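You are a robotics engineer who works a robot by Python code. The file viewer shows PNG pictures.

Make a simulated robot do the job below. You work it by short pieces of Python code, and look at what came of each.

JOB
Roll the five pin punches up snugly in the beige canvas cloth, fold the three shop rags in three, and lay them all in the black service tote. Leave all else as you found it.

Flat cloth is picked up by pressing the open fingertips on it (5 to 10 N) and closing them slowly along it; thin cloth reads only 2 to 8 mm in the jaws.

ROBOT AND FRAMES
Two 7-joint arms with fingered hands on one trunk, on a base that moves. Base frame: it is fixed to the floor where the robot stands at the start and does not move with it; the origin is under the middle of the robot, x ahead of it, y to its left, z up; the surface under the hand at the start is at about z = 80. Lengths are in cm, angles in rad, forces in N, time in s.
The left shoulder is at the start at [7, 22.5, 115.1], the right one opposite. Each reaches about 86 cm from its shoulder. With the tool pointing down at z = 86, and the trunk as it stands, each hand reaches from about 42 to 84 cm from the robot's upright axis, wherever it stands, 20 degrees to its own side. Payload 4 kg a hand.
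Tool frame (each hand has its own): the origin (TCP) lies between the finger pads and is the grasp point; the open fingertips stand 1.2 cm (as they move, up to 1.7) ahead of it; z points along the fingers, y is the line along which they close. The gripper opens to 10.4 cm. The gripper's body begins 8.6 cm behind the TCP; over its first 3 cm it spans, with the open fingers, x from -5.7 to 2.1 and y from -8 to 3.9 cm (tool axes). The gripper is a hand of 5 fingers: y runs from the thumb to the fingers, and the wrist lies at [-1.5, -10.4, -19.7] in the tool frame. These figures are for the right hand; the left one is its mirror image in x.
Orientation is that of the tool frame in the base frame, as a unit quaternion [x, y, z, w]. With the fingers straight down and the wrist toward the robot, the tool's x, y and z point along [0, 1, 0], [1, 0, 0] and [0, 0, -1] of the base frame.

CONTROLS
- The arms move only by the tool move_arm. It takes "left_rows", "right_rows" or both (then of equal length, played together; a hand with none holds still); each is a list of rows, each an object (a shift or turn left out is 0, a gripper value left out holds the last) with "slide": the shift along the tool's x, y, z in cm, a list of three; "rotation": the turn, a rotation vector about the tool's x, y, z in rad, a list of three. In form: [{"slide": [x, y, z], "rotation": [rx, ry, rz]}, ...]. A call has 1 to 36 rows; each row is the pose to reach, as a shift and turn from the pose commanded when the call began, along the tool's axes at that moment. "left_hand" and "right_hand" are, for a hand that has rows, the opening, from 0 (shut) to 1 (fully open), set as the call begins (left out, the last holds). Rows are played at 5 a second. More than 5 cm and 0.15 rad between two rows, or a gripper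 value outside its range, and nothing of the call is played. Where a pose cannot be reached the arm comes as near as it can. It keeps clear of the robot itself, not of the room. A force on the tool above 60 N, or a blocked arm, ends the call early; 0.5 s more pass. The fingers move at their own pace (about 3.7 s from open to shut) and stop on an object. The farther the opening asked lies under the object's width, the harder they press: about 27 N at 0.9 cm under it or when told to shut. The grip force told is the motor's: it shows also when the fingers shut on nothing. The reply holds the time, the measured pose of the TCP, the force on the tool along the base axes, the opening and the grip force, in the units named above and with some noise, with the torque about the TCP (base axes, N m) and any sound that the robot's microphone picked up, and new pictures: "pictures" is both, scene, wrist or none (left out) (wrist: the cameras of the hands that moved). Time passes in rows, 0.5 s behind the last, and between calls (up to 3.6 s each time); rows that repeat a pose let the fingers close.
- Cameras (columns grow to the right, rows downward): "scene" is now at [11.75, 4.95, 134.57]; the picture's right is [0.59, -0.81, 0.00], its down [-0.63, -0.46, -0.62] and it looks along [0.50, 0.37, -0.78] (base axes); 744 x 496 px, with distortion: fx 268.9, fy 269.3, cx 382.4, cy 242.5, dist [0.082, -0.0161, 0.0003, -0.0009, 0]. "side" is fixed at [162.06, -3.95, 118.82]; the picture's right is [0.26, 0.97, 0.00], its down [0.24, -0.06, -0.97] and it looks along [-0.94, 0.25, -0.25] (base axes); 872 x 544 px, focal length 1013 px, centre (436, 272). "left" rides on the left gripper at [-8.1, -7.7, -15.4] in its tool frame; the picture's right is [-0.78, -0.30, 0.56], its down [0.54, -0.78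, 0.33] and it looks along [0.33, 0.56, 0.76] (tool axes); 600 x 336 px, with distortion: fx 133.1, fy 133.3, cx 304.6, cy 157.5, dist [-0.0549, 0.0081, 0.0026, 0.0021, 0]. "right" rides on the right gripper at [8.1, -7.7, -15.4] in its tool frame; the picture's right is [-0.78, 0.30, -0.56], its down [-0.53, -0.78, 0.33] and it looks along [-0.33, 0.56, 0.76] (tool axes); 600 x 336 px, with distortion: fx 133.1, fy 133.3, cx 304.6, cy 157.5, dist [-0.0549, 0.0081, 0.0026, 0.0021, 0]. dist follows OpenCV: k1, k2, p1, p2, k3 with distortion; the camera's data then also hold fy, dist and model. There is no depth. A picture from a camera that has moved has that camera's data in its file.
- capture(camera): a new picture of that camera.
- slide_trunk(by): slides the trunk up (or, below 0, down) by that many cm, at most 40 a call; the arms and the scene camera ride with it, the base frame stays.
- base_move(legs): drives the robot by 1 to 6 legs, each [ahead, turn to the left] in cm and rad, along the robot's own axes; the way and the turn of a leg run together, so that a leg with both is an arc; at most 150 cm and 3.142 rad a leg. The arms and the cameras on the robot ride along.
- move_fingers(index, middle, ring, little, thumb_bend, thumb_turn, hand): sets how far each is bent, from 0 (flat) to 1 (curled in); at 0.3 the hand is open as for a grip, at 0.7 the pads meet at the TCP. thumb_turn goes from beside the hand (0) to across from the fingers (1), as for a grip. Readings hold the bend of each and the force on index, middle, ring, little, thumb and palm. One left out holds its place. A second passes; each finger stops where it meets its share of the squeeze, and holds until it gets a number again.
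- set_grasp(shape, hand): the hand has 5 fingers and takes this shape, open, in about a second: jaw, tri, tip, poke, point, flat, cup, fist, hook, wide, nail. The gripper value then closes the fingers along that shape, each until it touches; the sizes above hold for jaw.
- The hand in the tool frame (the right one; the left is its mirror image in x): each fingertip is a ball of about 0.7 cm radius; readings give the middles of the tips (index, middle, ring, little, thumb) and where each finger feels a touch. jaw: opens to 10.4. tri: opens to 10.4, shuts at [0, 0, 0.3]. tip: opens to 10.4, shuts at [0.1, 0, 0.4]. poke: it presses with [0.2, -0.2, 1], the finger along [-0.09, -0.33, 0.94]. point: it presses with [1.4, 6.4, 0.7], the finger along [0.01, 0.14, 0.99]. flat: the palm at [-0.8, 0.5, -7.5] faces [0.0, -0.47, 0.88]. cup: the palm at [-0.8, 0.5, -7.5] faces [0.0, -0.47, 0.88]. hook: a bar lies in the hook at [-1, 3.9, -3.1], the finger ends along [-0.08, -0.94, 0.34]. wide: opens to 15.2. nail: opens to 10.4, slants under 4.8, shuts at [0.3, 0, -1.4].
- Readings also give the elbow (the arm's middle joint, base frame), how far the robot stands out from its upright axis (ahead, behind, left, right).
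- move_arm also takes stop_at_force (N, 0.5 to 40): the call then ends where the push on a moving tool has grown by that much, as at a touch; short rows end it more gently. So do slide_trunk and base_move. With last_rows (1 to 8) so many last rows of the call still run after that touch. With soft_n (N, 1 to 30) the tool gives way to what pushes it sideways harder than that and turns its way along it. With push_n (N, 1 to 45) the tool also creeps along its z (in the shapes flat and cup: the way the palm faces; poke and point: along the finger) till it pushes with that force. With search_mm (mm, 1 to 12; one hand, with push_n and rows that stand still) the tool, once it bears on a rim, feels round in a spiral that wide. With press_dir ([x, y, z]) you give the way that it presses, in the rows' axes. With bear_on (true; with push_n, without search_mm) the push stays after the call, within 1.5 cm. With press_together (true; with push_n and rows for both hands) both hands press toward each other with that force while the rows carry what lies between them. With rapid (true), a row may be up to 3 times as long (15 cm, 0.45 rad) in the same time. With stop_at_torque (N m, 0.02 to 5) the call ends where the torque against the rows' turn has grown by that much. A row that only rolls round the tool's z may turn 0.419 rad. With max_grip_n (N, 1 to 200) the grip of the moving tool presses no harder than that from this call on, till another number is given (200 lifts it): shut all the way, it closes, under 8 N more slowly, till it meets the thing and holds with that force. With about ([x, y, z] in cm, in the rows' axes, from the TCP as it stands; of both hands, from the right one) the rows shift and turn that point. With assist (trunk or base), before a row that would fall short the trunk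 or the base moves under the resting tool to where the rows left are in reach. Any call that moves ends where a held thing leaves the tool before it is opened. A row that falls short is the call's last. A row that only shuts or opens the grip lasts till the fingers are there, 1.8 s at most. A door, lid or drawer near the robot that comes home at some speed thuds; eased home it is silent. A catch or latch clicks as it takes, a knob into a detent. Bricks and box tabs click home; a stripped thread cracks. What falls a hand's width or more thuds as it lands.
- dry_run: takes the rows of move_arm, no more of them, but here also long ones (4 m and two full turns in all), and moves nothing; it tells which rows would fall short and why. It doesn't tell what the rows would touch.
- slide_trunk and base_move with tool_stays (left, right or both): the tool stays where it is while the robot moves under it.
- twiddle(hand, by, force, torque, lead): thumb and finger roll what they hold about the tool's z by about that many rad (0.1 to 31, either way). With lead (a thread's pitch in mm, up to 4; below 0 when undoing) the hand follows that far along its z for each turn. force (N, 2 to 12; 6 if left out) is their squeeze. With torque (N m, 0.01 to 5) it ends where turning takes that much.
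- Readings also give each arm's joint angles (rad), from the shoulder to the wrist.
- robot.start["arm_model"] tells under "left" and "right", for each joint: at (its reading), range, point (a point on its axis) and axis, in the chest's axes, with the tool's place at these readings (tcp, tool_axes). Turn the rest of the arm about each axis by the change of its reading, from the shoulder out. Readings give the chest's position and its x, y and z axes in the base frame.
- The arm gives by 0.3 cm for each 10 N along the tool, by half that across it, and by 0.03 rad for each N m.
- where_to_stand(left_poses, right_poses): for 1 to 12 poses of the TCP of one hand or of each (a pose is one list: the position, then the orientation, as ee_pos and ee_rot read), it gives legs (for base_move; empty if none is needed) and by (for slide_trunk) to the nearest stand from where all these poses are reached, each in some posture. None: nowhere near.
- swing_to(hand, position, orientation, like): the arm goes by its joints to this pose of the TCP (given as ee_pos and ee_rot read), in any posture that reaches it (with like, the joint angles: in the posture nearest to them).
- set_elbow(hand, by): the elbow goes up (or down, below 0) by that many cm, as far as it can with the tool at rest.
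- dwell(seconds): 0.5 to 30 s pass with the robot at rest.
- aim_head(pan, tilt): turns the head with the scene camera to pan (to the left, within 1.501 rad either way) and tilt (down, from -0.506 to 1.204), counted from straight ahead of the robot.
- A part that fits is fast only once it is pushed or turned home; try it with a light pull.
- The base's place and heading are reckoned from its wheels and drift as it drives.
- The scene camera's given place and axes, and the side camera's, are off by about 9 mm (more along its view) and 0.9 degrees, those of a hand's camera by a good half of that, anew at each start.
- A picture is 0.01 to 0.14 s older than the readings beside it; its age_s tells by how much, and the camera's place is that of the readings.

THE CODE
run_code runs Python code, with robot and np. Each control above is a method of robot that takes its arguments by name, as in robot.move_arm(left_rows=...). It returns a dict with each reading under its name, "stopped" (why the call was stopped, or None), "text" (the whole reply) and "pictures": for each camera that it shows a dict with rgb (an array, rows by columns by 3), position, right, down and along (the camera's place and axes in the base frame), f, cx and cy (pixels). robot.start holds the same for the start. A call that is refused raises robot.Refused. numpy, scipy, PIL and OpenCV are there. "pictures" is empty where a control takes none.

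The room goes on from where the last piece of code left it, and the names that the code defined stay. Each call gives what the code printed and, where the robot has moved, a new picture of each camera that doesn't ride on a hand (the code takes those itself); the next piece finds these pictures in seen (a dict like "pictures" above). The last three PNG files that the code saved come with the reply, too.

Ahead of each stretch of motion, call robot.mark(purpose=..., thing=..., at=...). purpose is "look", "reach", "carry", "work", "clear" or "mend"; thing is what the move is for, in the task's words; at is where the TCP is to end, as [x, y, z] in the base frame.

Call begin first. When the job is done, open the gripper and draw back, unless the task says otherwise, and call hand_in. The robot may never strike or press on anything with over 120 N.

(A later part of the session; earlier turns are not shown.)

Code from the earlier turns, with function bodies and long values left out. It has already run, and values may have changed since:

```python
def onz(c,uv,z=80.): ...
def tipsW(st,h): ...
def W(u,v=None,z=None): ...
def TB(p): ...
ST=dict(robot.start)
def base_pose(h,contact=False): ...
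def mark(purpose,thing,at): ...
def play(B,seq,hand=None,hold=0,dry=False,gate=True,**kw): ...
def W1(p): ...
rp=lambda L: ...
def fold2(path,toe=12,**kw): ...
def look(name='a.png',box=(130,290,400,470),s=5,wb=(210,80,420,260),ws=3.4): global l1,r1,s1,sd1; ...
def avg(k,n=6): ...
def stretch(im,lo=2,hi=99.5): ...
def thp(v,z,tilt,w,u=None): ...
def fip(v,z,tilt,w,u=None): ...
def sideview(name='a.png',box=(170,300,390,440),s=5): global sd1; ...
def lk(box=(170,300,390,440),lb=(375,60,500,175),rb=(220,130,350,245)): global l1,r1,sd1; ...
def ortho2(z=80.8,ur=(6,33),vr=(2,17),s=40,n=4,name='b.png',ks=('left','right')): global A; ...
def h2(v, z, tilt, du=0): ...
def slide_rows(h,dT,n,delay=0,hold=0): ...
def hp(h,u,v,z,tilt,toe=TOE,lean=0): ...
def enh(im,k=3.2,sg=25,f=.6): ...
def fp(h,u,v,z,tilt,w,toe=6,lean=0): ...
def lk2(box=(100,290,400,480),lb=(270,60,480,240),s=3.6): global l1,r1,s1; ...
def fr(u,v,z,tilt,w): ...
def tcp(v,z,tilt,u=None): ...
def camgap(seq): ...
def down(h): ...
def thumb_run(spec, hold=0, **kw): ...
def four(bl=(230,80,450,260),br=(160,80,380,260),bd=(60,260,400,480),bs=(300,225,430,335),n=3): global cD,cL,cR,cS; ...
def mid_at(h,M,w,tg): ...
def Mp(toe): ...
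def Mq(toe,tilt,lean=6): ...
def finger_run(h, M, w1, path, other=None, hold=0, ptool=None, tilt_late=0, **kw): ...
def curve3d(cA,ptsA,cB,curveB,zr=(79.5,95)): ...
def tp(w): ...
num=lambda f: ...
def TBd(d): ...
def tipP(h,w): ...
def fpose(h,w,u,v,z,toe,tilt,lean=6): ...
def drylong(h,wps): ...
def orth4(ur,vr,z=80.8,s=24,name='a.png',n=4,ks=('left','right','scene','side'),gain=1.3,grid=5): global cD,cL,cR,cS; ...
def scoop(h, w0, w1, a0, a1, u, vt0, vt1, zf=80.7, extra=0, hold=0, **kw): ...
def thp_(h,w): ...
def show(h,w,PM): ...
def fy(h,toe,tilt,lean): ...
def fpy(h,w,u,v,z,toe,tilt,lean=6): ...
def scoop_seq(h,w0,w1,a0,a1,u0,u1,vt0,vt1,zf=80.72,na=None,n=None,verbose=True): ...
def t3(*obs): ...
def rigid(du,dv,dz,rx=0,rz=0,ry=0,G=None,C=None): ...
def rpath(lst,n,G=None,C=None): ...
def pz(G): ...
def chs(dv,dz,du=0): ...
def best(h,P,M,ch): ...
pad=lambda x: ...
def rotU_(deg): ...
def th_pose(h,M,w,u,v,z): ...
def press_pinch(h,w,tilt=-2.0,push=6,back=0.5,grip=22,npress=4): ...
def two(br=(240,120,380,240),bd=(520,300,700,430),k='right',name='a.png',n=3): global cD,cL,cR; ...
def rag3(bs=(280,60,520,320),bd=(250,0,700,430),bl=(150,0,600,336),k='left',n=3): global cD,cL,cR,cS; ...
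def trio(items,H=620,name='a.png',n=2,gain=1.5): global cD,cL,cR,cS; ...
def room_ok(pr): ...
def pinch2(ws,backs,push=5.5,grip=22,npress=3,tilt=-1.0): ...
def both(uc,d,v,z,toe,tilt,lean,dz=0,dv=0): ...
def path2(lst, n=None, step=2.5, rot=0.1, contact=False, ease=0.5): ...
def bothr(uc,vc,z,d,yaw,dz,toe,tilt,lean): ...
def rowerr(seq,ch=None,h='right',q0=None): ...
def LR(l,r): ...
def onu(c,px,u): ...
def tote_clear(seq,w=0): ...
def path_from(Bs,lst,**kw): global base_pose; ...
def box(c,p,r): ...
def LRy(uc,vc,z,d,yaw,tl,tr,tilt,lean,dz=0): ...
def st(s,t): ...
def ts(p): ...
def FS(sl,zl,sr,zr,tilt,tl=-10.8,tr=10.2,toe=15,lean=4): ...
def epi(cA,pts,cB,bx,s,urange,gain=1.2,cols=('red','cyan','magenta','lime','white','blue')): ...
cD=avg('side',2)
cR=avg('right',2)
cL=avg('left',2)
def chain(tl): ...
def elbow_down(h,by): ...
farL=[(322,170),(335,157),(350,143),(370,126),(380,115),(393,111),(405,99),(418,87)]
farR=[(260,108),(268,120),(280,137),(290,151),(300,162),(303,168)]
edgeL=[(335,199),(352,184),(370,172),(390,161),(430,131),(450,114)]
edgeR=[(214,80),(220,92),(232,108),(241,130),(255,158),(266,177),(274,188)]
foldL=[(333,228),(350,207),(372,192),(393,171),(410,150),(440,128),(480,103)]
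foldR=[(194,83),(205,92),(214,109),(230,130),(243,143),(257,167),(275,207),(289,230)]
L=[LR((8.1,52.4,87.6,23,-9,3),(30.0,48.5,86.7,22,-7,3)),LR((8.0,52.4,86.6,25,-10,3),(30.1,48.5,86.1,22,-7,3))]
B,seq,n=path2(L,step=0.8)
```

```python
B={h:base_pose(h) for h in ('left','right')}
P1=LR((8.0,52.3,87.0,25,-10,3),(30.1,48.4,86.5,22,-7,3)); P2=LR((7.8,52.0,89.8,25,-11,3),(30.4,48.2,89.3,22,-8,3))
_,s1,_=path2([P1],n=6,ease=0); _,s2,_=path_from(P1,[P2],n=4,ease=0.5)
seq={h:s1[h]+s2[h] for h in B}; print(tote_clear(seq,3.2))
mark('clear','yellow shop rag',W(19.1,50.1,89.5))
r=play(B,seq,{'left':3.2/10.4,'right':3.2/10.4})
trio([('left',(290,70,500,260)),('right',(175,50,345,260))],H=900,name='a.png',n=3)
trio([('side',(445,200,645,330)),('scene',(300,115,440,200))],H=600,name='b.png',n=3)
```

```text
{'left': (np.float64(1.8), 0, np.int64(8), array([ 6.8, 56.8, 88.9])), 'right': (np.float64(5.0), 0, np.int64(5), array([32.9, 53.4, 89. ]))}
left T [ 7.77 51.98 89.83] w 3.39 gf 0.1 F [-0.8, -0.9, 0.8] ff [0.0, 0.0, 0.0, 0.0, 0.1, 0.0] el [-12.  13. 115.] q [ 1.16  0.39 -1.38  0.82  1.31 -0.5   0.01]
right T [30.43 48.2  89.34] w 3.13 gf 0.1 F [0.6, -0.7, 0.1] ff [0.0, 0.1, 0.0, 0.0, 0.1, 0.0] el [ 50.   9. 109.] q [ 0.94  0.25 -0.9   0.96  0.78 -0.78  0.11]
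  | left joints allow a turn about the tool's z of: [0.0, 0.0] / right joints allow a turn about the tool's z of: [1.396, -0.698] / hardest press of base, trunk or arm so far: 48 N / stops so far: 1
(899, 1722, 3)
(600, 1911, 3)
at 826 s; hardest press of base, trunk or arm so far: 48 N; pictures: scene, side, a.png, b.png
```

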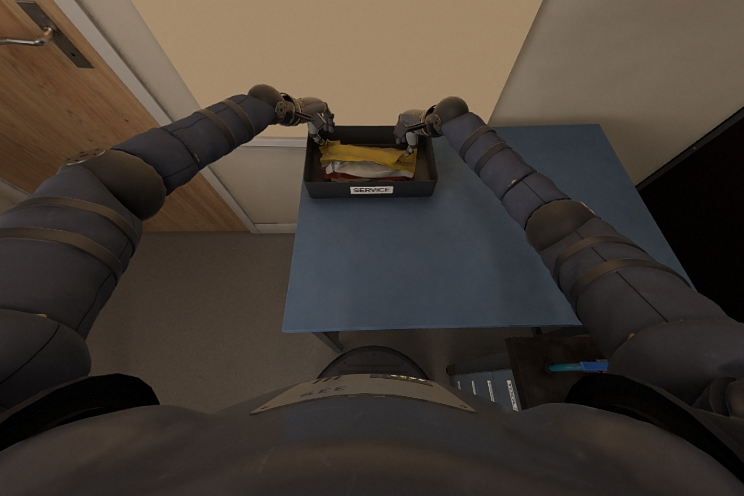

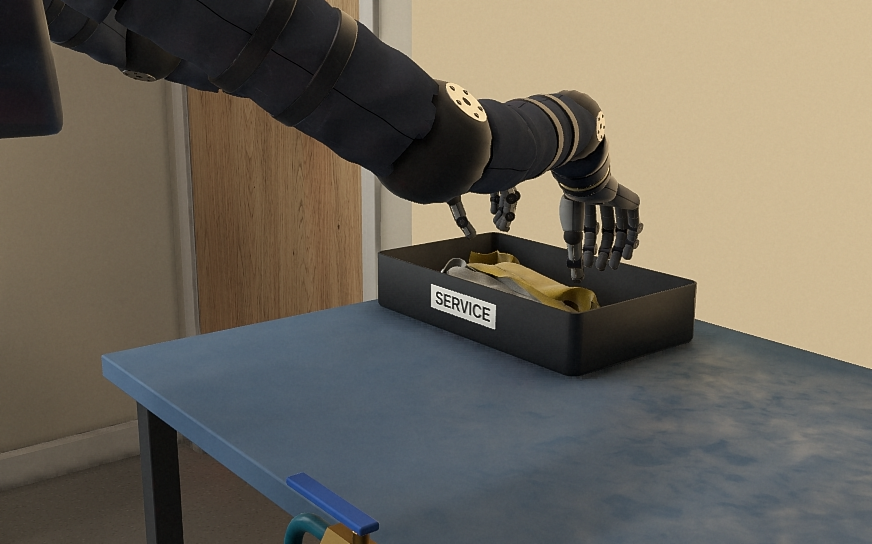

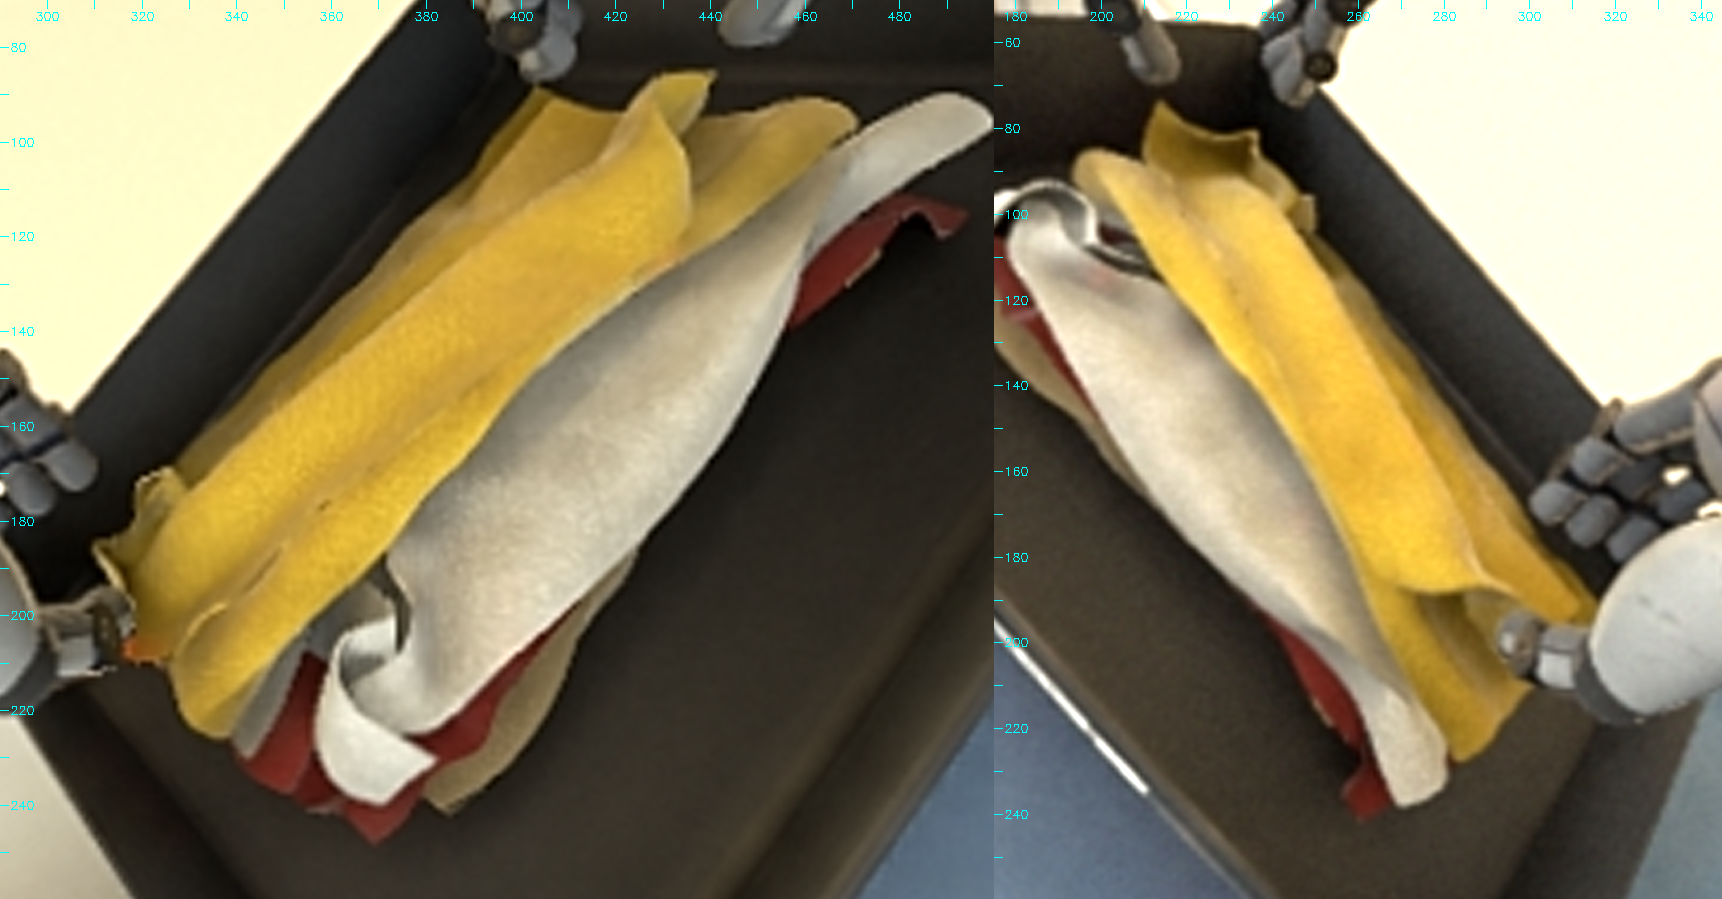

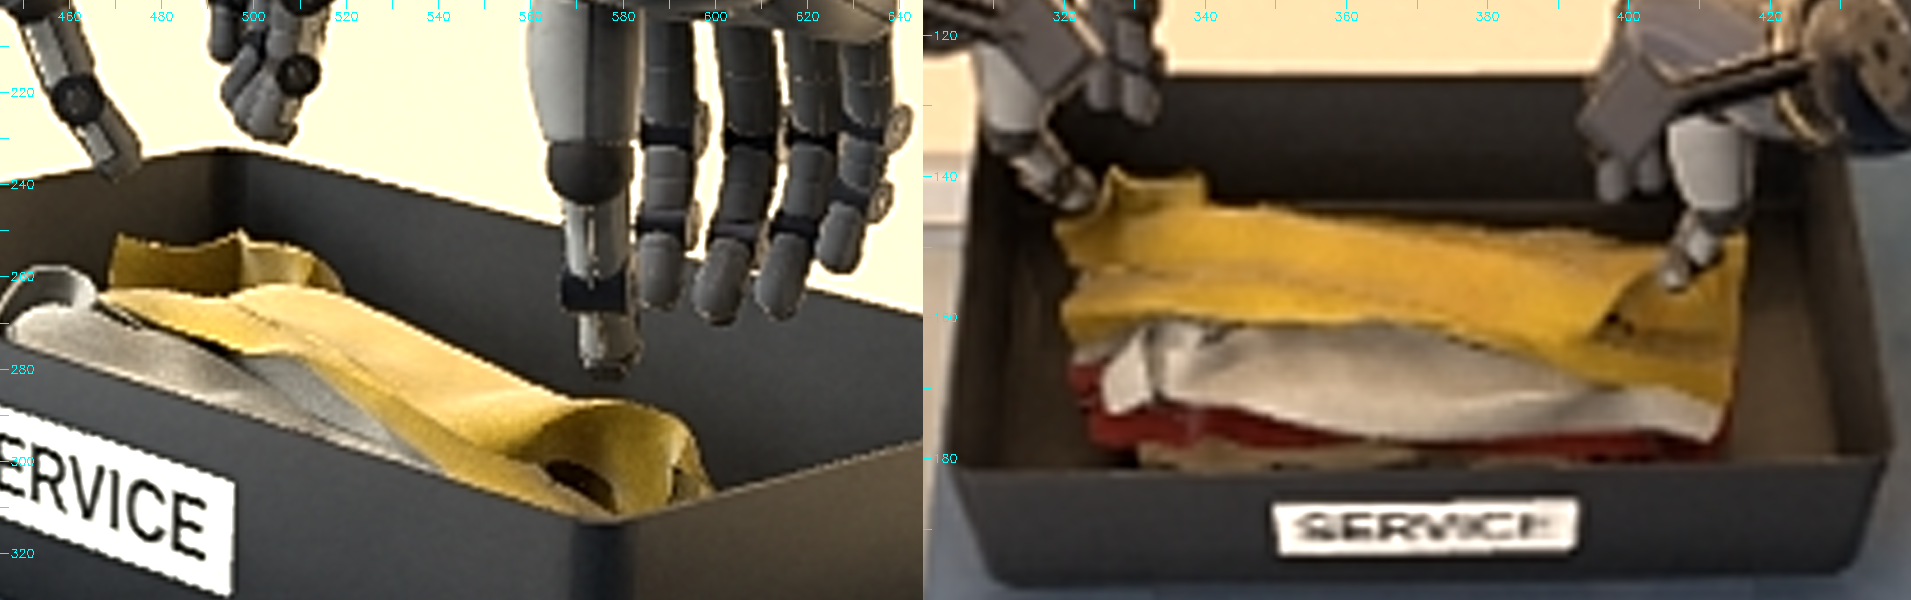

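```python
trio([('left',(385,70,485,145)),('right',(255,160,335,240))],H=750,name='a.png',n=8)
trio([('left',(295,155,375,235)),('right',(185,65,275,135))],H=750,name='b.png',n=8)
trio([('side',(460,240,530,290)),('side',(535,275,610,325))],H=640,name='c.png',n=8)
```

```text
(750, 1750, 3)
(750, 1714, 3)
(640, 1856, 3)
at 826 s; hardest press of base, trunk or arm so far: 48 N; pictures: a.png, b.png, c.png
```

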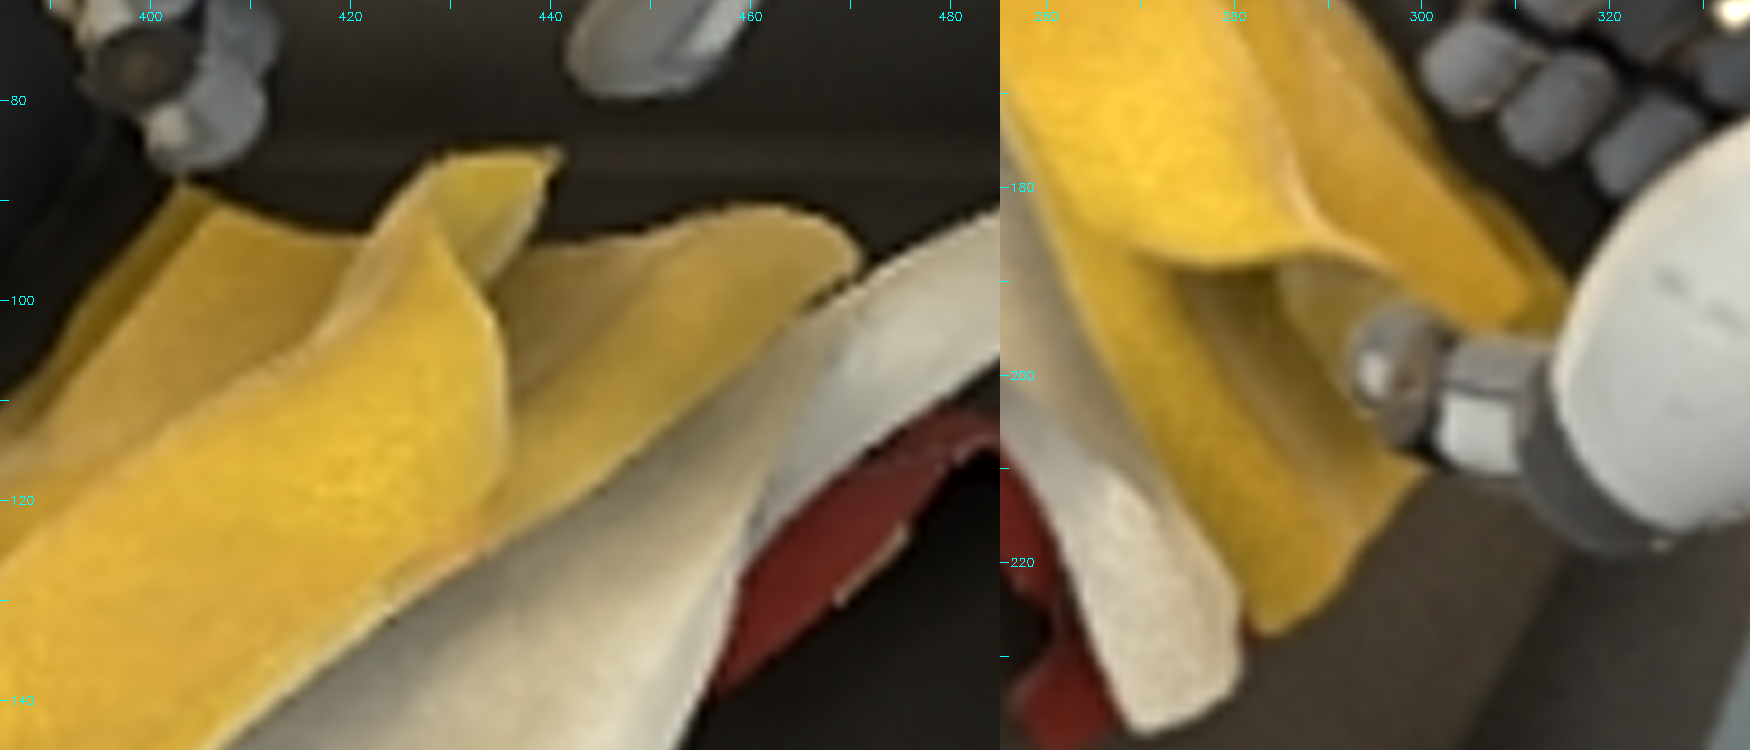

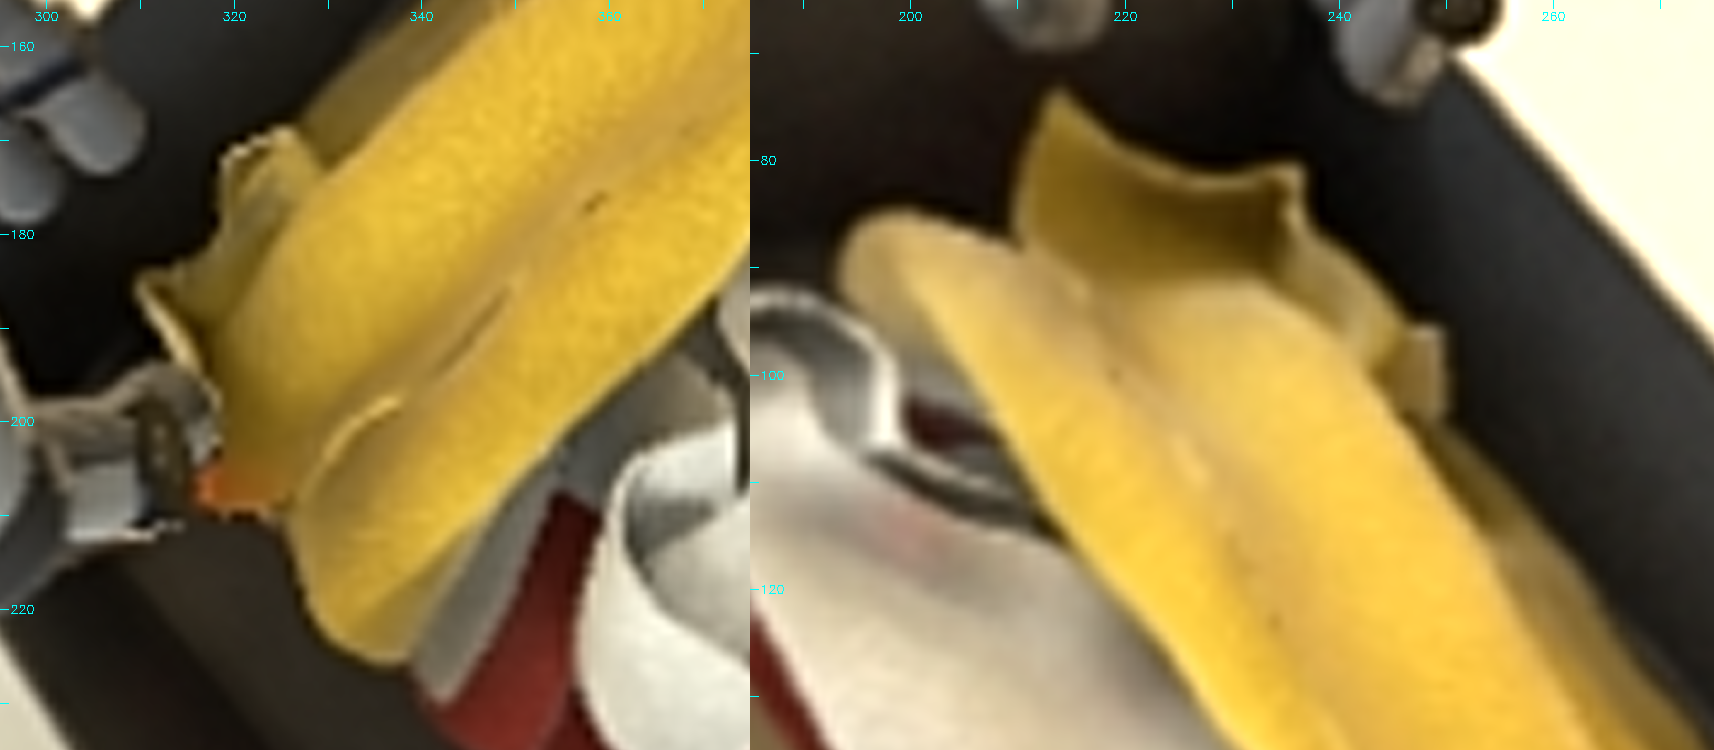

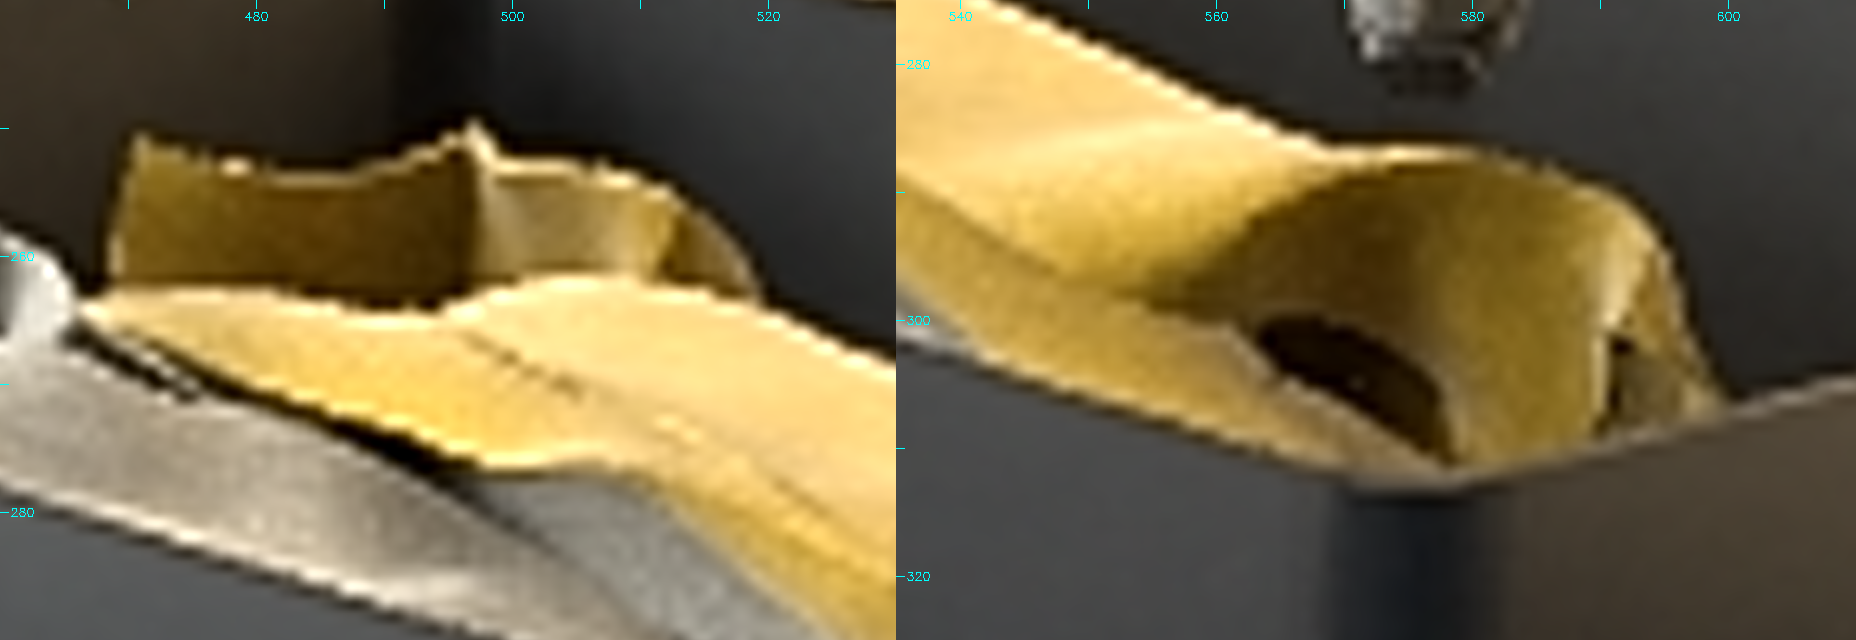

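```python
print('L tip',t3((cD,(470.5,250.5)),(cR,(213.5,73.5)),(cL,(316,207))),t3((cD,(470.5,250.5)),(cR,(213.5,73.5))))
print('L peak',t3((cD,(497,249.5)),(cR,(236,81)),(cL,(310,185))))
print('L next',t3((cD,(512,255)),(cR,(249,96)),(cL,(319,172))))
print('R tip',t3((cL,(441,85)),(cD,(590,301))), t3((cL,(441,85)),(cD,(594,295))))
print('R arch',t3((cL,(427,91)),(cD,(578,287)),(cR,(289,186))))
print('R arch foot',t3((cL,(434,118)),(cD,(556,297)),(cR,(272,188))))
print('R far fold',t3((cL,(406,90)),(cR,(311,192))))
print('R hem',t3((cL,(403,88)),(cR,(316,191))))
print(tipsW(ST,'left'),tipsW(ST,'right'))
```

```text
L tip [ 5.9 51.  86.3] [ 5.6 51.4 86.2]
L peak [ 7.7 54.5 86.2]
L next [10.6 55.1 85.7]
R tip [32.3 47.4 85.7] [32.3 47.6 86.1]
R arch [29.7 47.9 86.7]
R arch foot [27.7 46.1 84.9]
R far fold [34.6 53.7 82.5]
R hem [35.4 54.8 82.3]
[[30.553 43.354 89.842]
 [28.906 43.464 89.817]
 [27.244 43.605 90.113]
 [25.698 43.553 91.328]
 [29.735 38.756 89.066]] [[50.06  47.605 89.29 ]
 [51.312 48.74  89.206]
 [52.543 49.979 89.506]
 [53.547 51.094 90.687]
 [53.89  44.729 88.755]]
at 826 s; hardest press of base, trunk or arm so far: 48 N; pictures: none, as the robot has not moved
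```

```python
orth4((0,42),(35,62),84,22,'a.png',4,('left','right','scene'),1.5)
```

```text
at 826 s; hardest press of base, trunk or arm so far: 48 N; pictures: none, as the robot has not moved
```

```python
orth4((0,42),(35,62),84,22,'a.png',4,('left','right','scene','side'),1.5)
```

```text
at 826 s; hardest press of base, trunk or arm so far: 48 N; pictures: a.png
```

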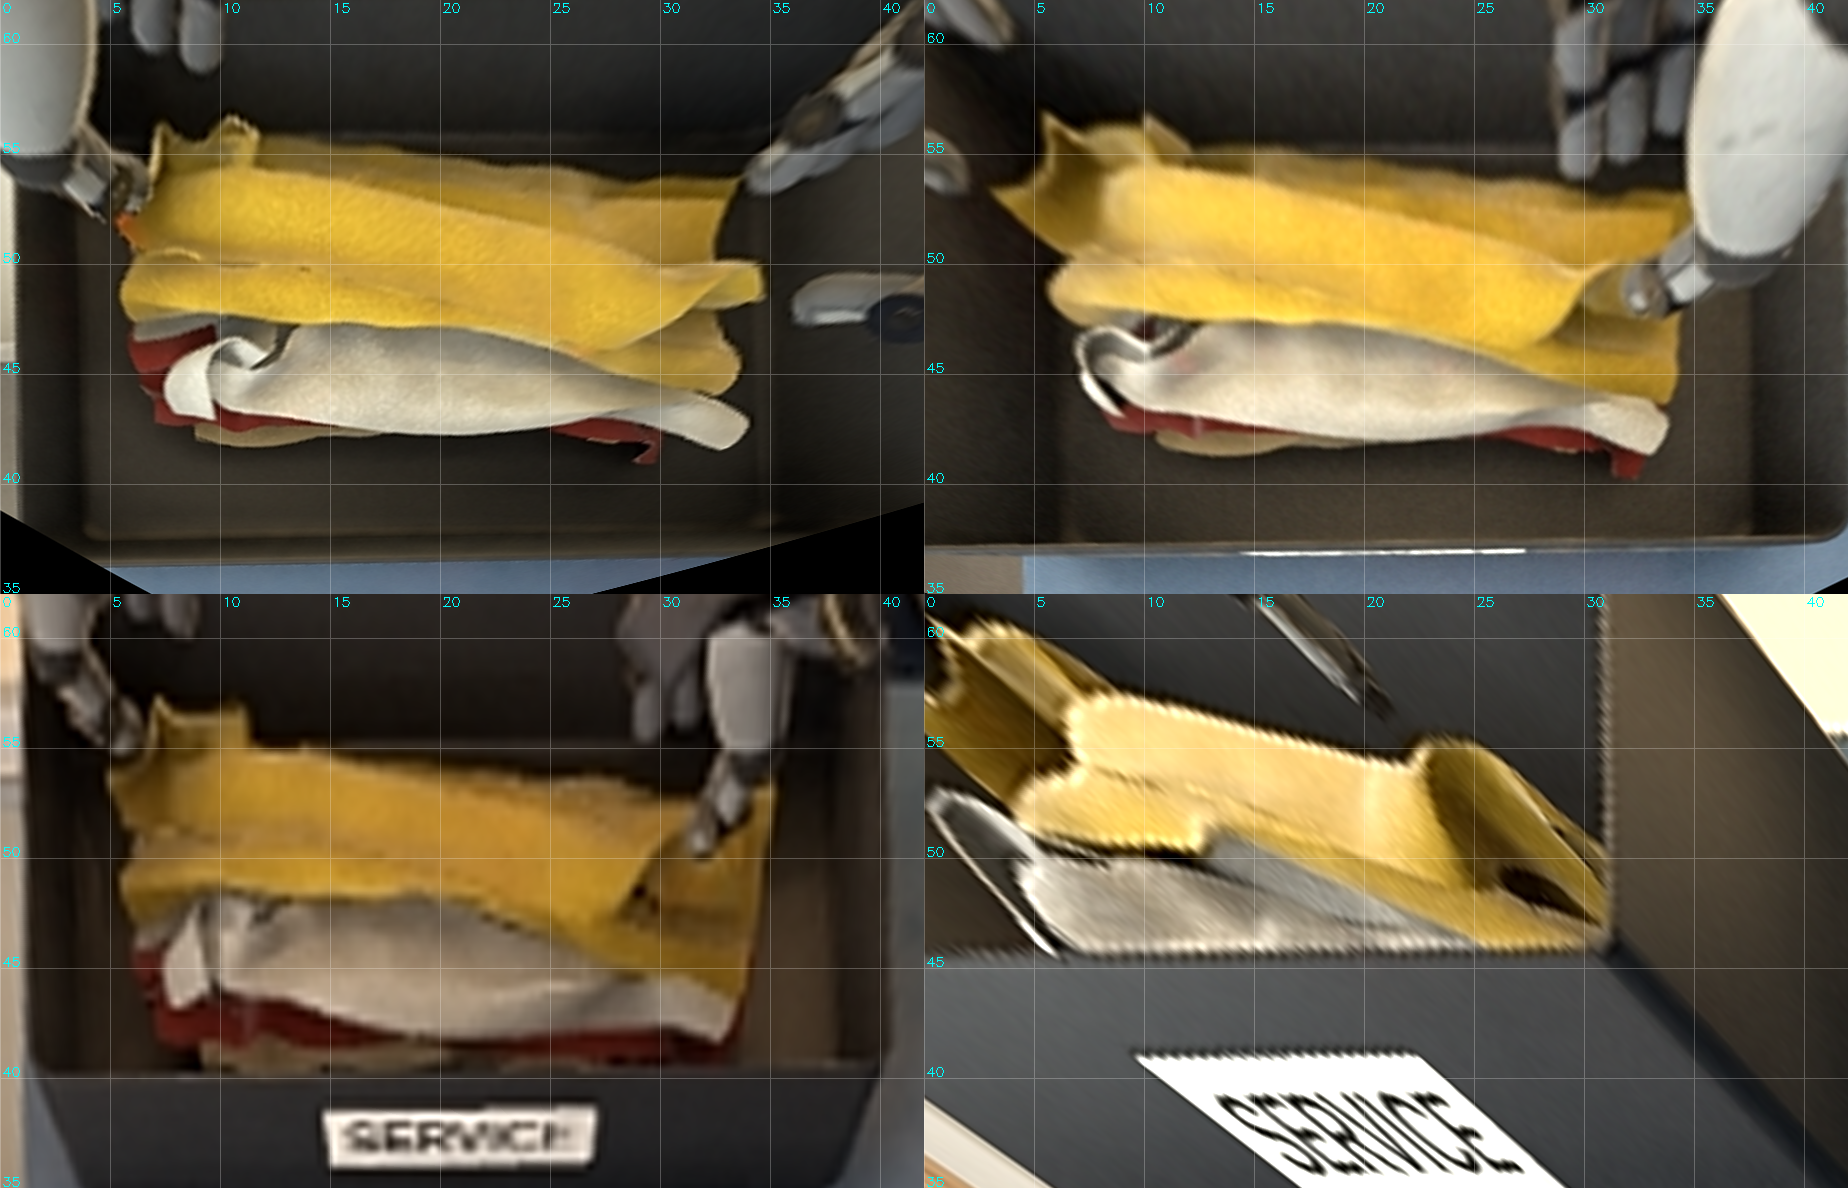

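```python
trio([('side',(460,240,610,320))],H=900,name='a.png',n=6)
trio([('left',(300,75,480,240)),('right',(185,65,325,240))],H=950,name='b.png',n=6)
ridgeL=[(326,177),(340,163),(360,146),(380,130),(400,116),(415,105)]
ridgeD=[(500,262),(508,261),(520,264),(535,271),(550,279),(568,287)]
print(curve3d(cL,ridgeL,cD,ridgeD))
ridgeR=[(236,94),(246,103),(256,120),(268,140),(279,162),(287,180)]
print(curve3d(cR,ridgeR,cD,ridgeD))
print('edge mark',t3((cL,(358,177)),(cR,(219,100))),t3((cL,(358,177)),(cR,(234,123))),t3((cD,(502,269)),(cR,(234,123))))
```

```text
(900, 1687, 3)
(950, 1796, 3)
[[10.5 53.7 85.3  0.1]
 [13.8 53.  85.6  0.2]
 [18.2 52.3 85.4  0.2]
 [22.3 51.3 85.2  0.2]
 [25.6 49.9 85.5  0.3]
 [27.5 48.7 86.3  2.8]]
[[10.2 53.1 85.2  0.1]
 [12.9 53.2 85.5  0.2]
 [17.  52.3 85.5  0.1]
 [21.3 51.6 85.2  0.2]
 [25.7 50.  85.5  0.1]
 [28.8 47.9 86.8  6.4]]
edge mark [13.  47.7 87.8] [14.1 50.6 82.2] [16.4 47.7 86.3]
at 826 s; hardest press of base, trunk or arm so far: 48 N; pictures: a.png, b.png
```

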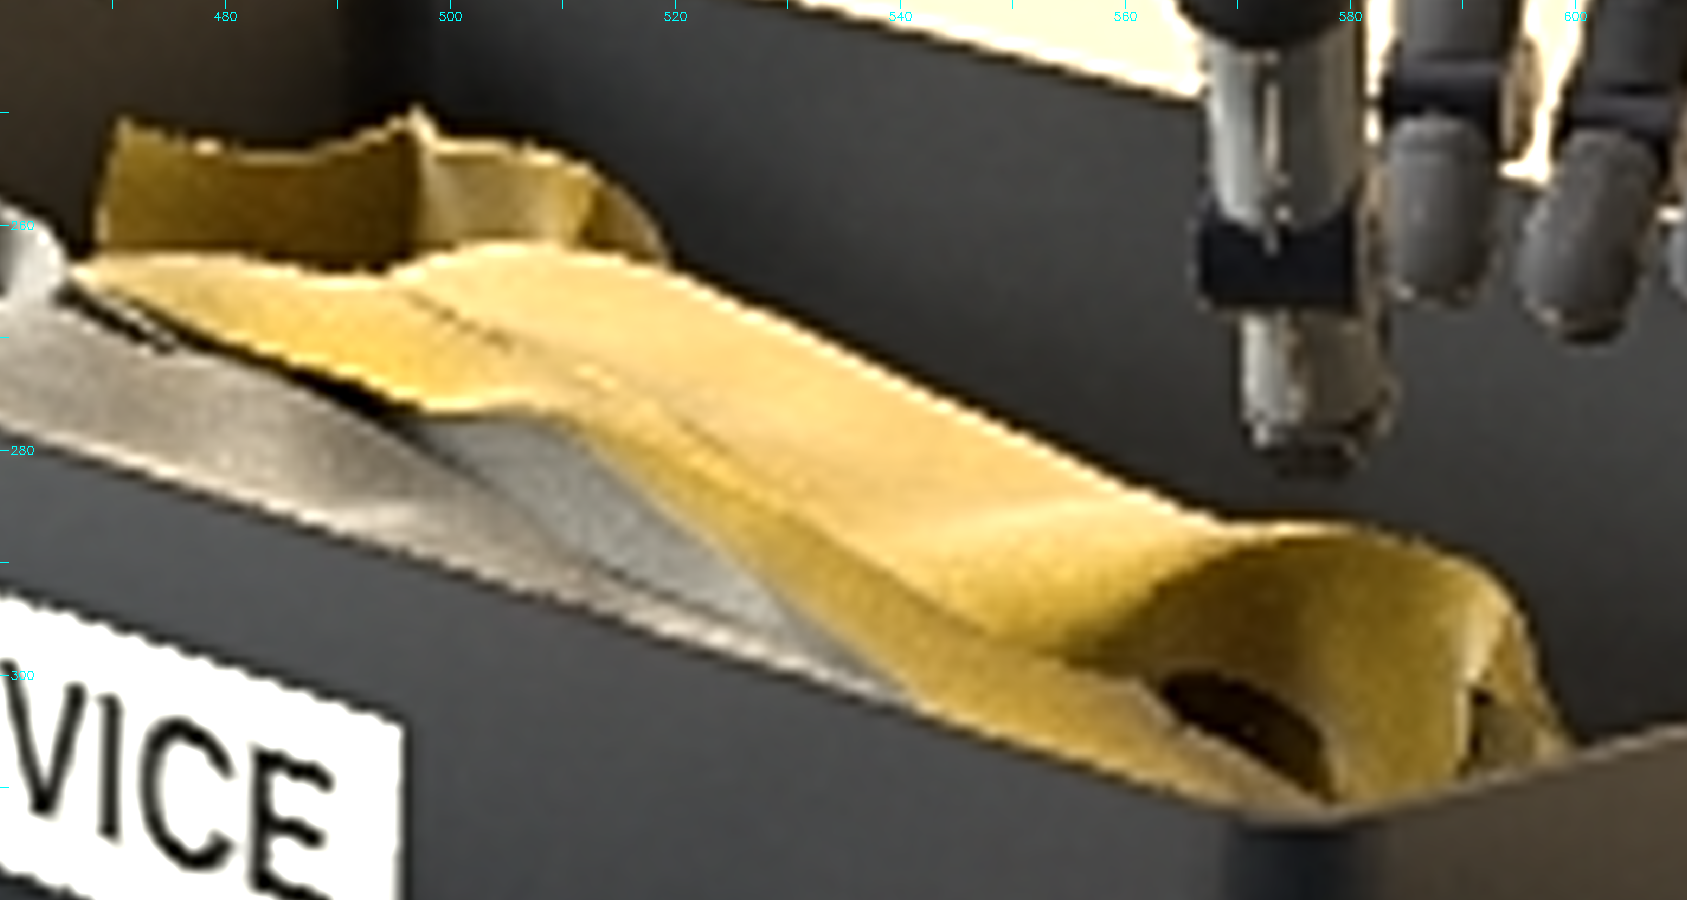

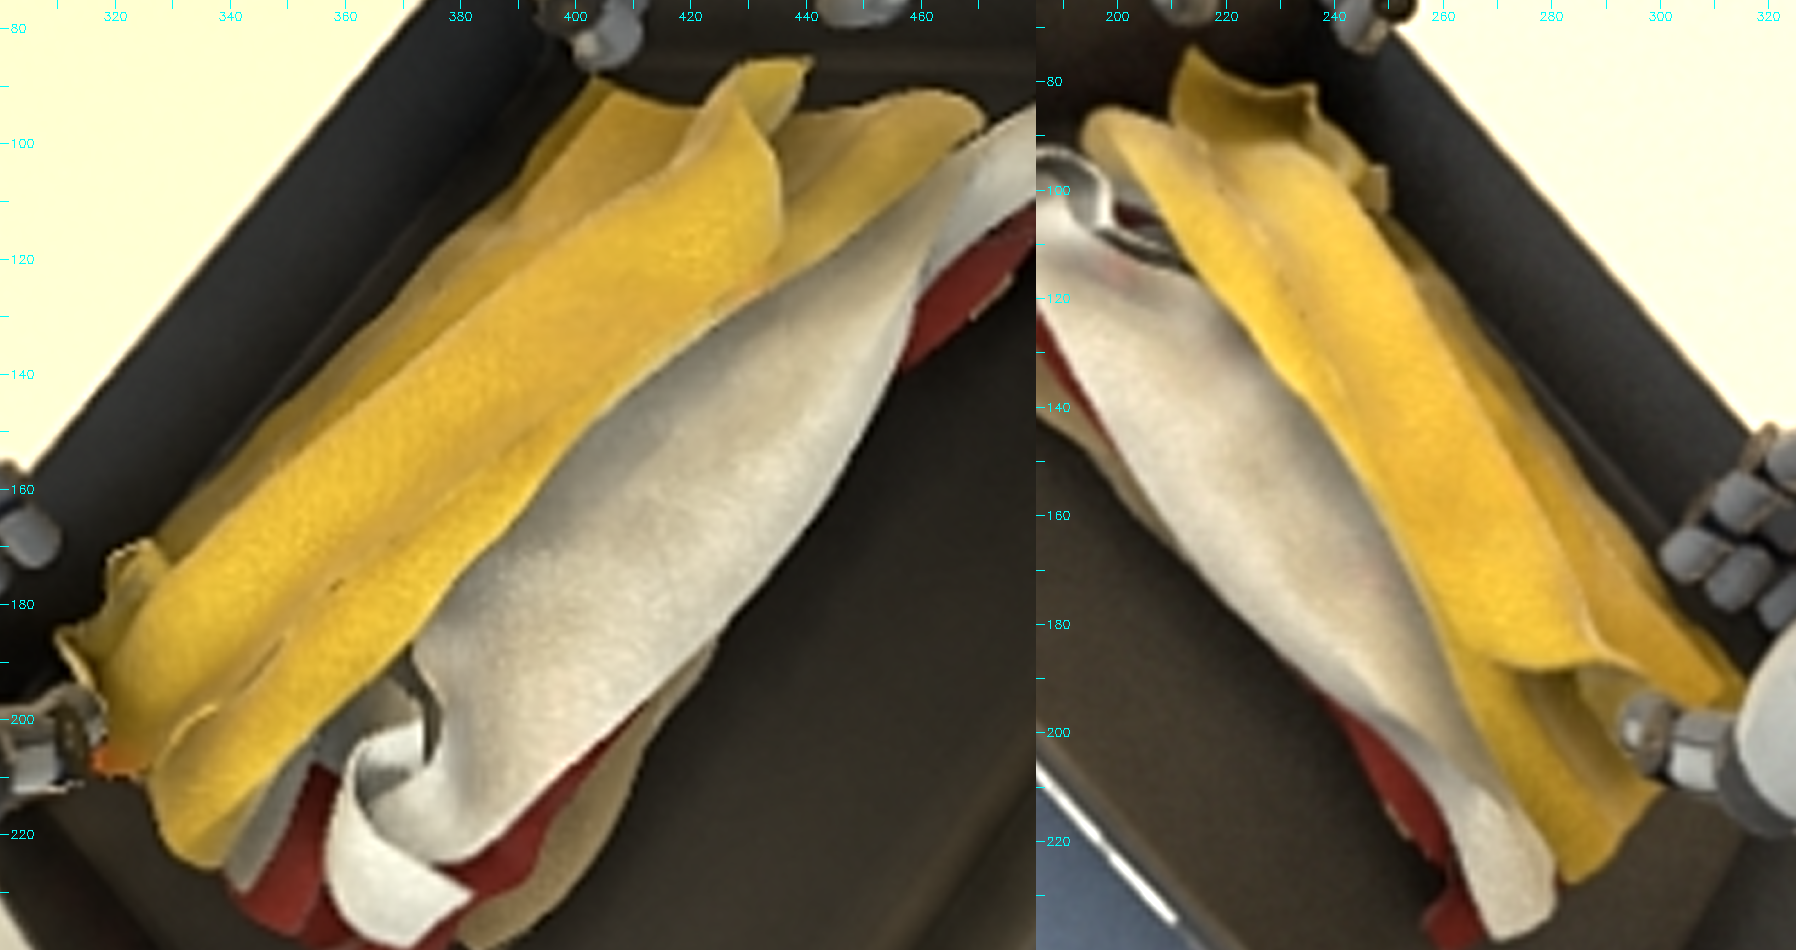

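```python
L=[LR((7.6,50.5,95.5,24,-14,4),(31.0,47.5,95.2,22,-12,4)),
   LR((6.0,41,103,22,-24,6),(33.5,40,103,22,-24,6)),
   LR((4.5,27,106,20,-30,6),(36.0,27,106,20,-30,6))]
B,seq,n=path2(L,step=2.6); print(n,tote_clear(seq,6),camgap(seq).min())
pr=play(B,seq,dry=True)
for h in pr: print(h,pr[h]['Q'][::2,5].round(2))
```

```text
16 {'left': (np.float64(4.0), 0, np.int64(4), array([ 6.2, 48.5, 90. ])), 'right': (np.float64(6.3), 0, np.int64(15), array([32.5, 43.5, 91.5]))} 17.902124672546798
 pred left n 16 err 0.0 margin 0.18 q [ 0.81  1.21 -1.09  2.34  0.24 -0.75  1.21] elbow end [-32.  -5. 118.] min [-32.  -5. 115.] max [-13.  13. 118.]
 pred right n 16 err 0.0 margin 0.22 q [ 0.39  0.88 -0.55  2.29  0.47 -0.89  0.68] elbow end [ 68.  -9. 108.] min [ 51.  -9. 107.] max [ 68.   9. 109.]
 dry: None | every row is in reach
left [-0.51 -0.53 -0.55 -0.58 -0.62 -0.67 -0.72 -0.74]
right [-0.8  -0.84 -0.86 -0.87 -0.86 -0.89 -0.9  -0.89]
at 826 s; hardest press of base, trunk or arm so far: 48 N; pictures: scene, side
```

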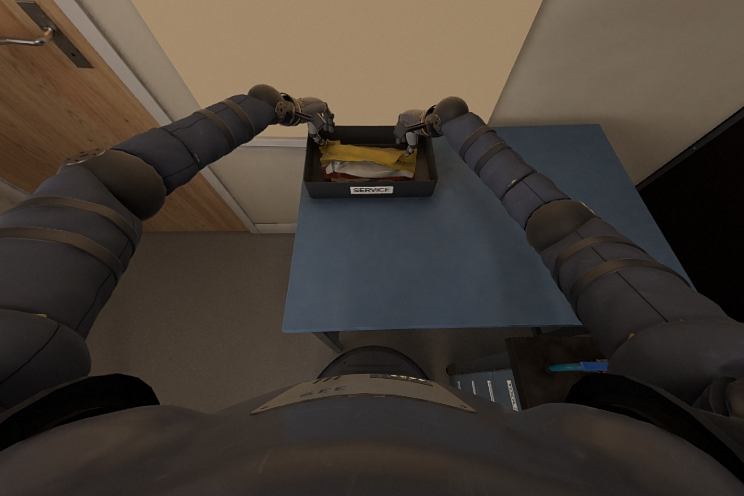

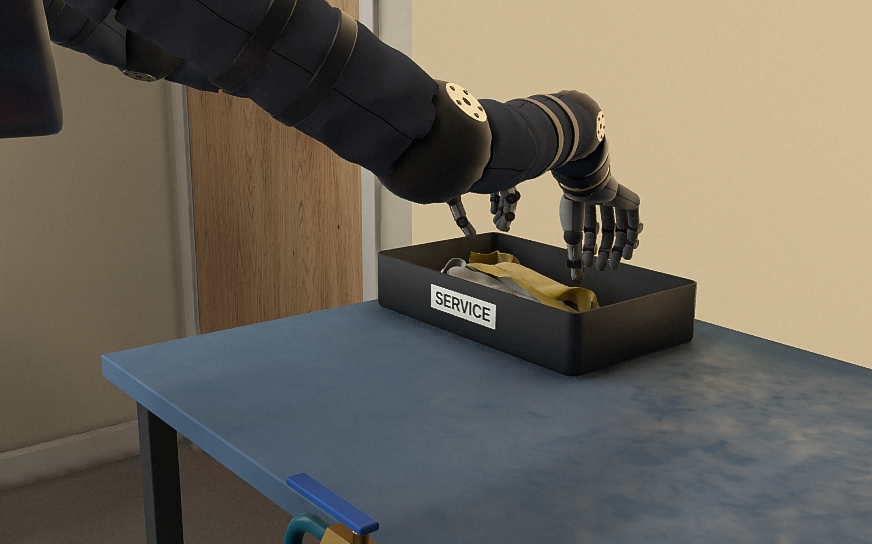

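```python
L=[LR((7.7,50.5,95.5,24,-14,4),(30.8,47.5,95.2,22,-12,4)),
   LR((7.5,41,104,22,-24,6),(32.5,40,104,22,-24,6)),
   LR((7.5,28.5,108,20,-30,6),(33.5,28.5,108,20,-30,6))]
B,seq,n=path2(L,step=2.6)
mark('clear','black service tote',W(20.5,28.5,108))
r=play(B,seq,{'left':1.0,'right':1.0})
trio([('side',(360,200,720,390)),('scene',(290,105,455,210))],H=560,name='a.png',n=4)
trio([('left',(280,120,520,320)),('right',(90,120,330,320))],H=780,name='b.png',n=4)
```

```text
left T [  7.44  28.53 108.01] w 10.18 gf 0.1 F [0.4, -1.5, 0.6] ff [0.0, 0.0, 0.0, 0.1, 0.0, 0.0] el [-30.  -2. 118.] q [ 0.93  1.09 -1.13  2.31  0.33 -0.86  1.17]
right T [ 33.54  28.61 107.98] w 9.77 gf 0.1 F [-1.5, 1.1, 0.0] ff [0.1, 0.0, 0.0, 0.0, 0.0, 0.0] el [ 66.  -5. 107.] q [ 0.52  0.79 -0.61  2.26  0.47 -0.99  0.69]
  | left joints allow a turn about the tool's z of: [0.524, -1.222] / right joints allow a turn about the tool's z of: [1.396, -4.014] / hardest press of base, trunk or arm so far: 48 N / stops so far: 1
(560, 1941, 3)
(780, 1872, 3)
at 839 s; hardest press of base, trunk or arm so far: 48 N; pictures: scene, side, a.png, b.png
```

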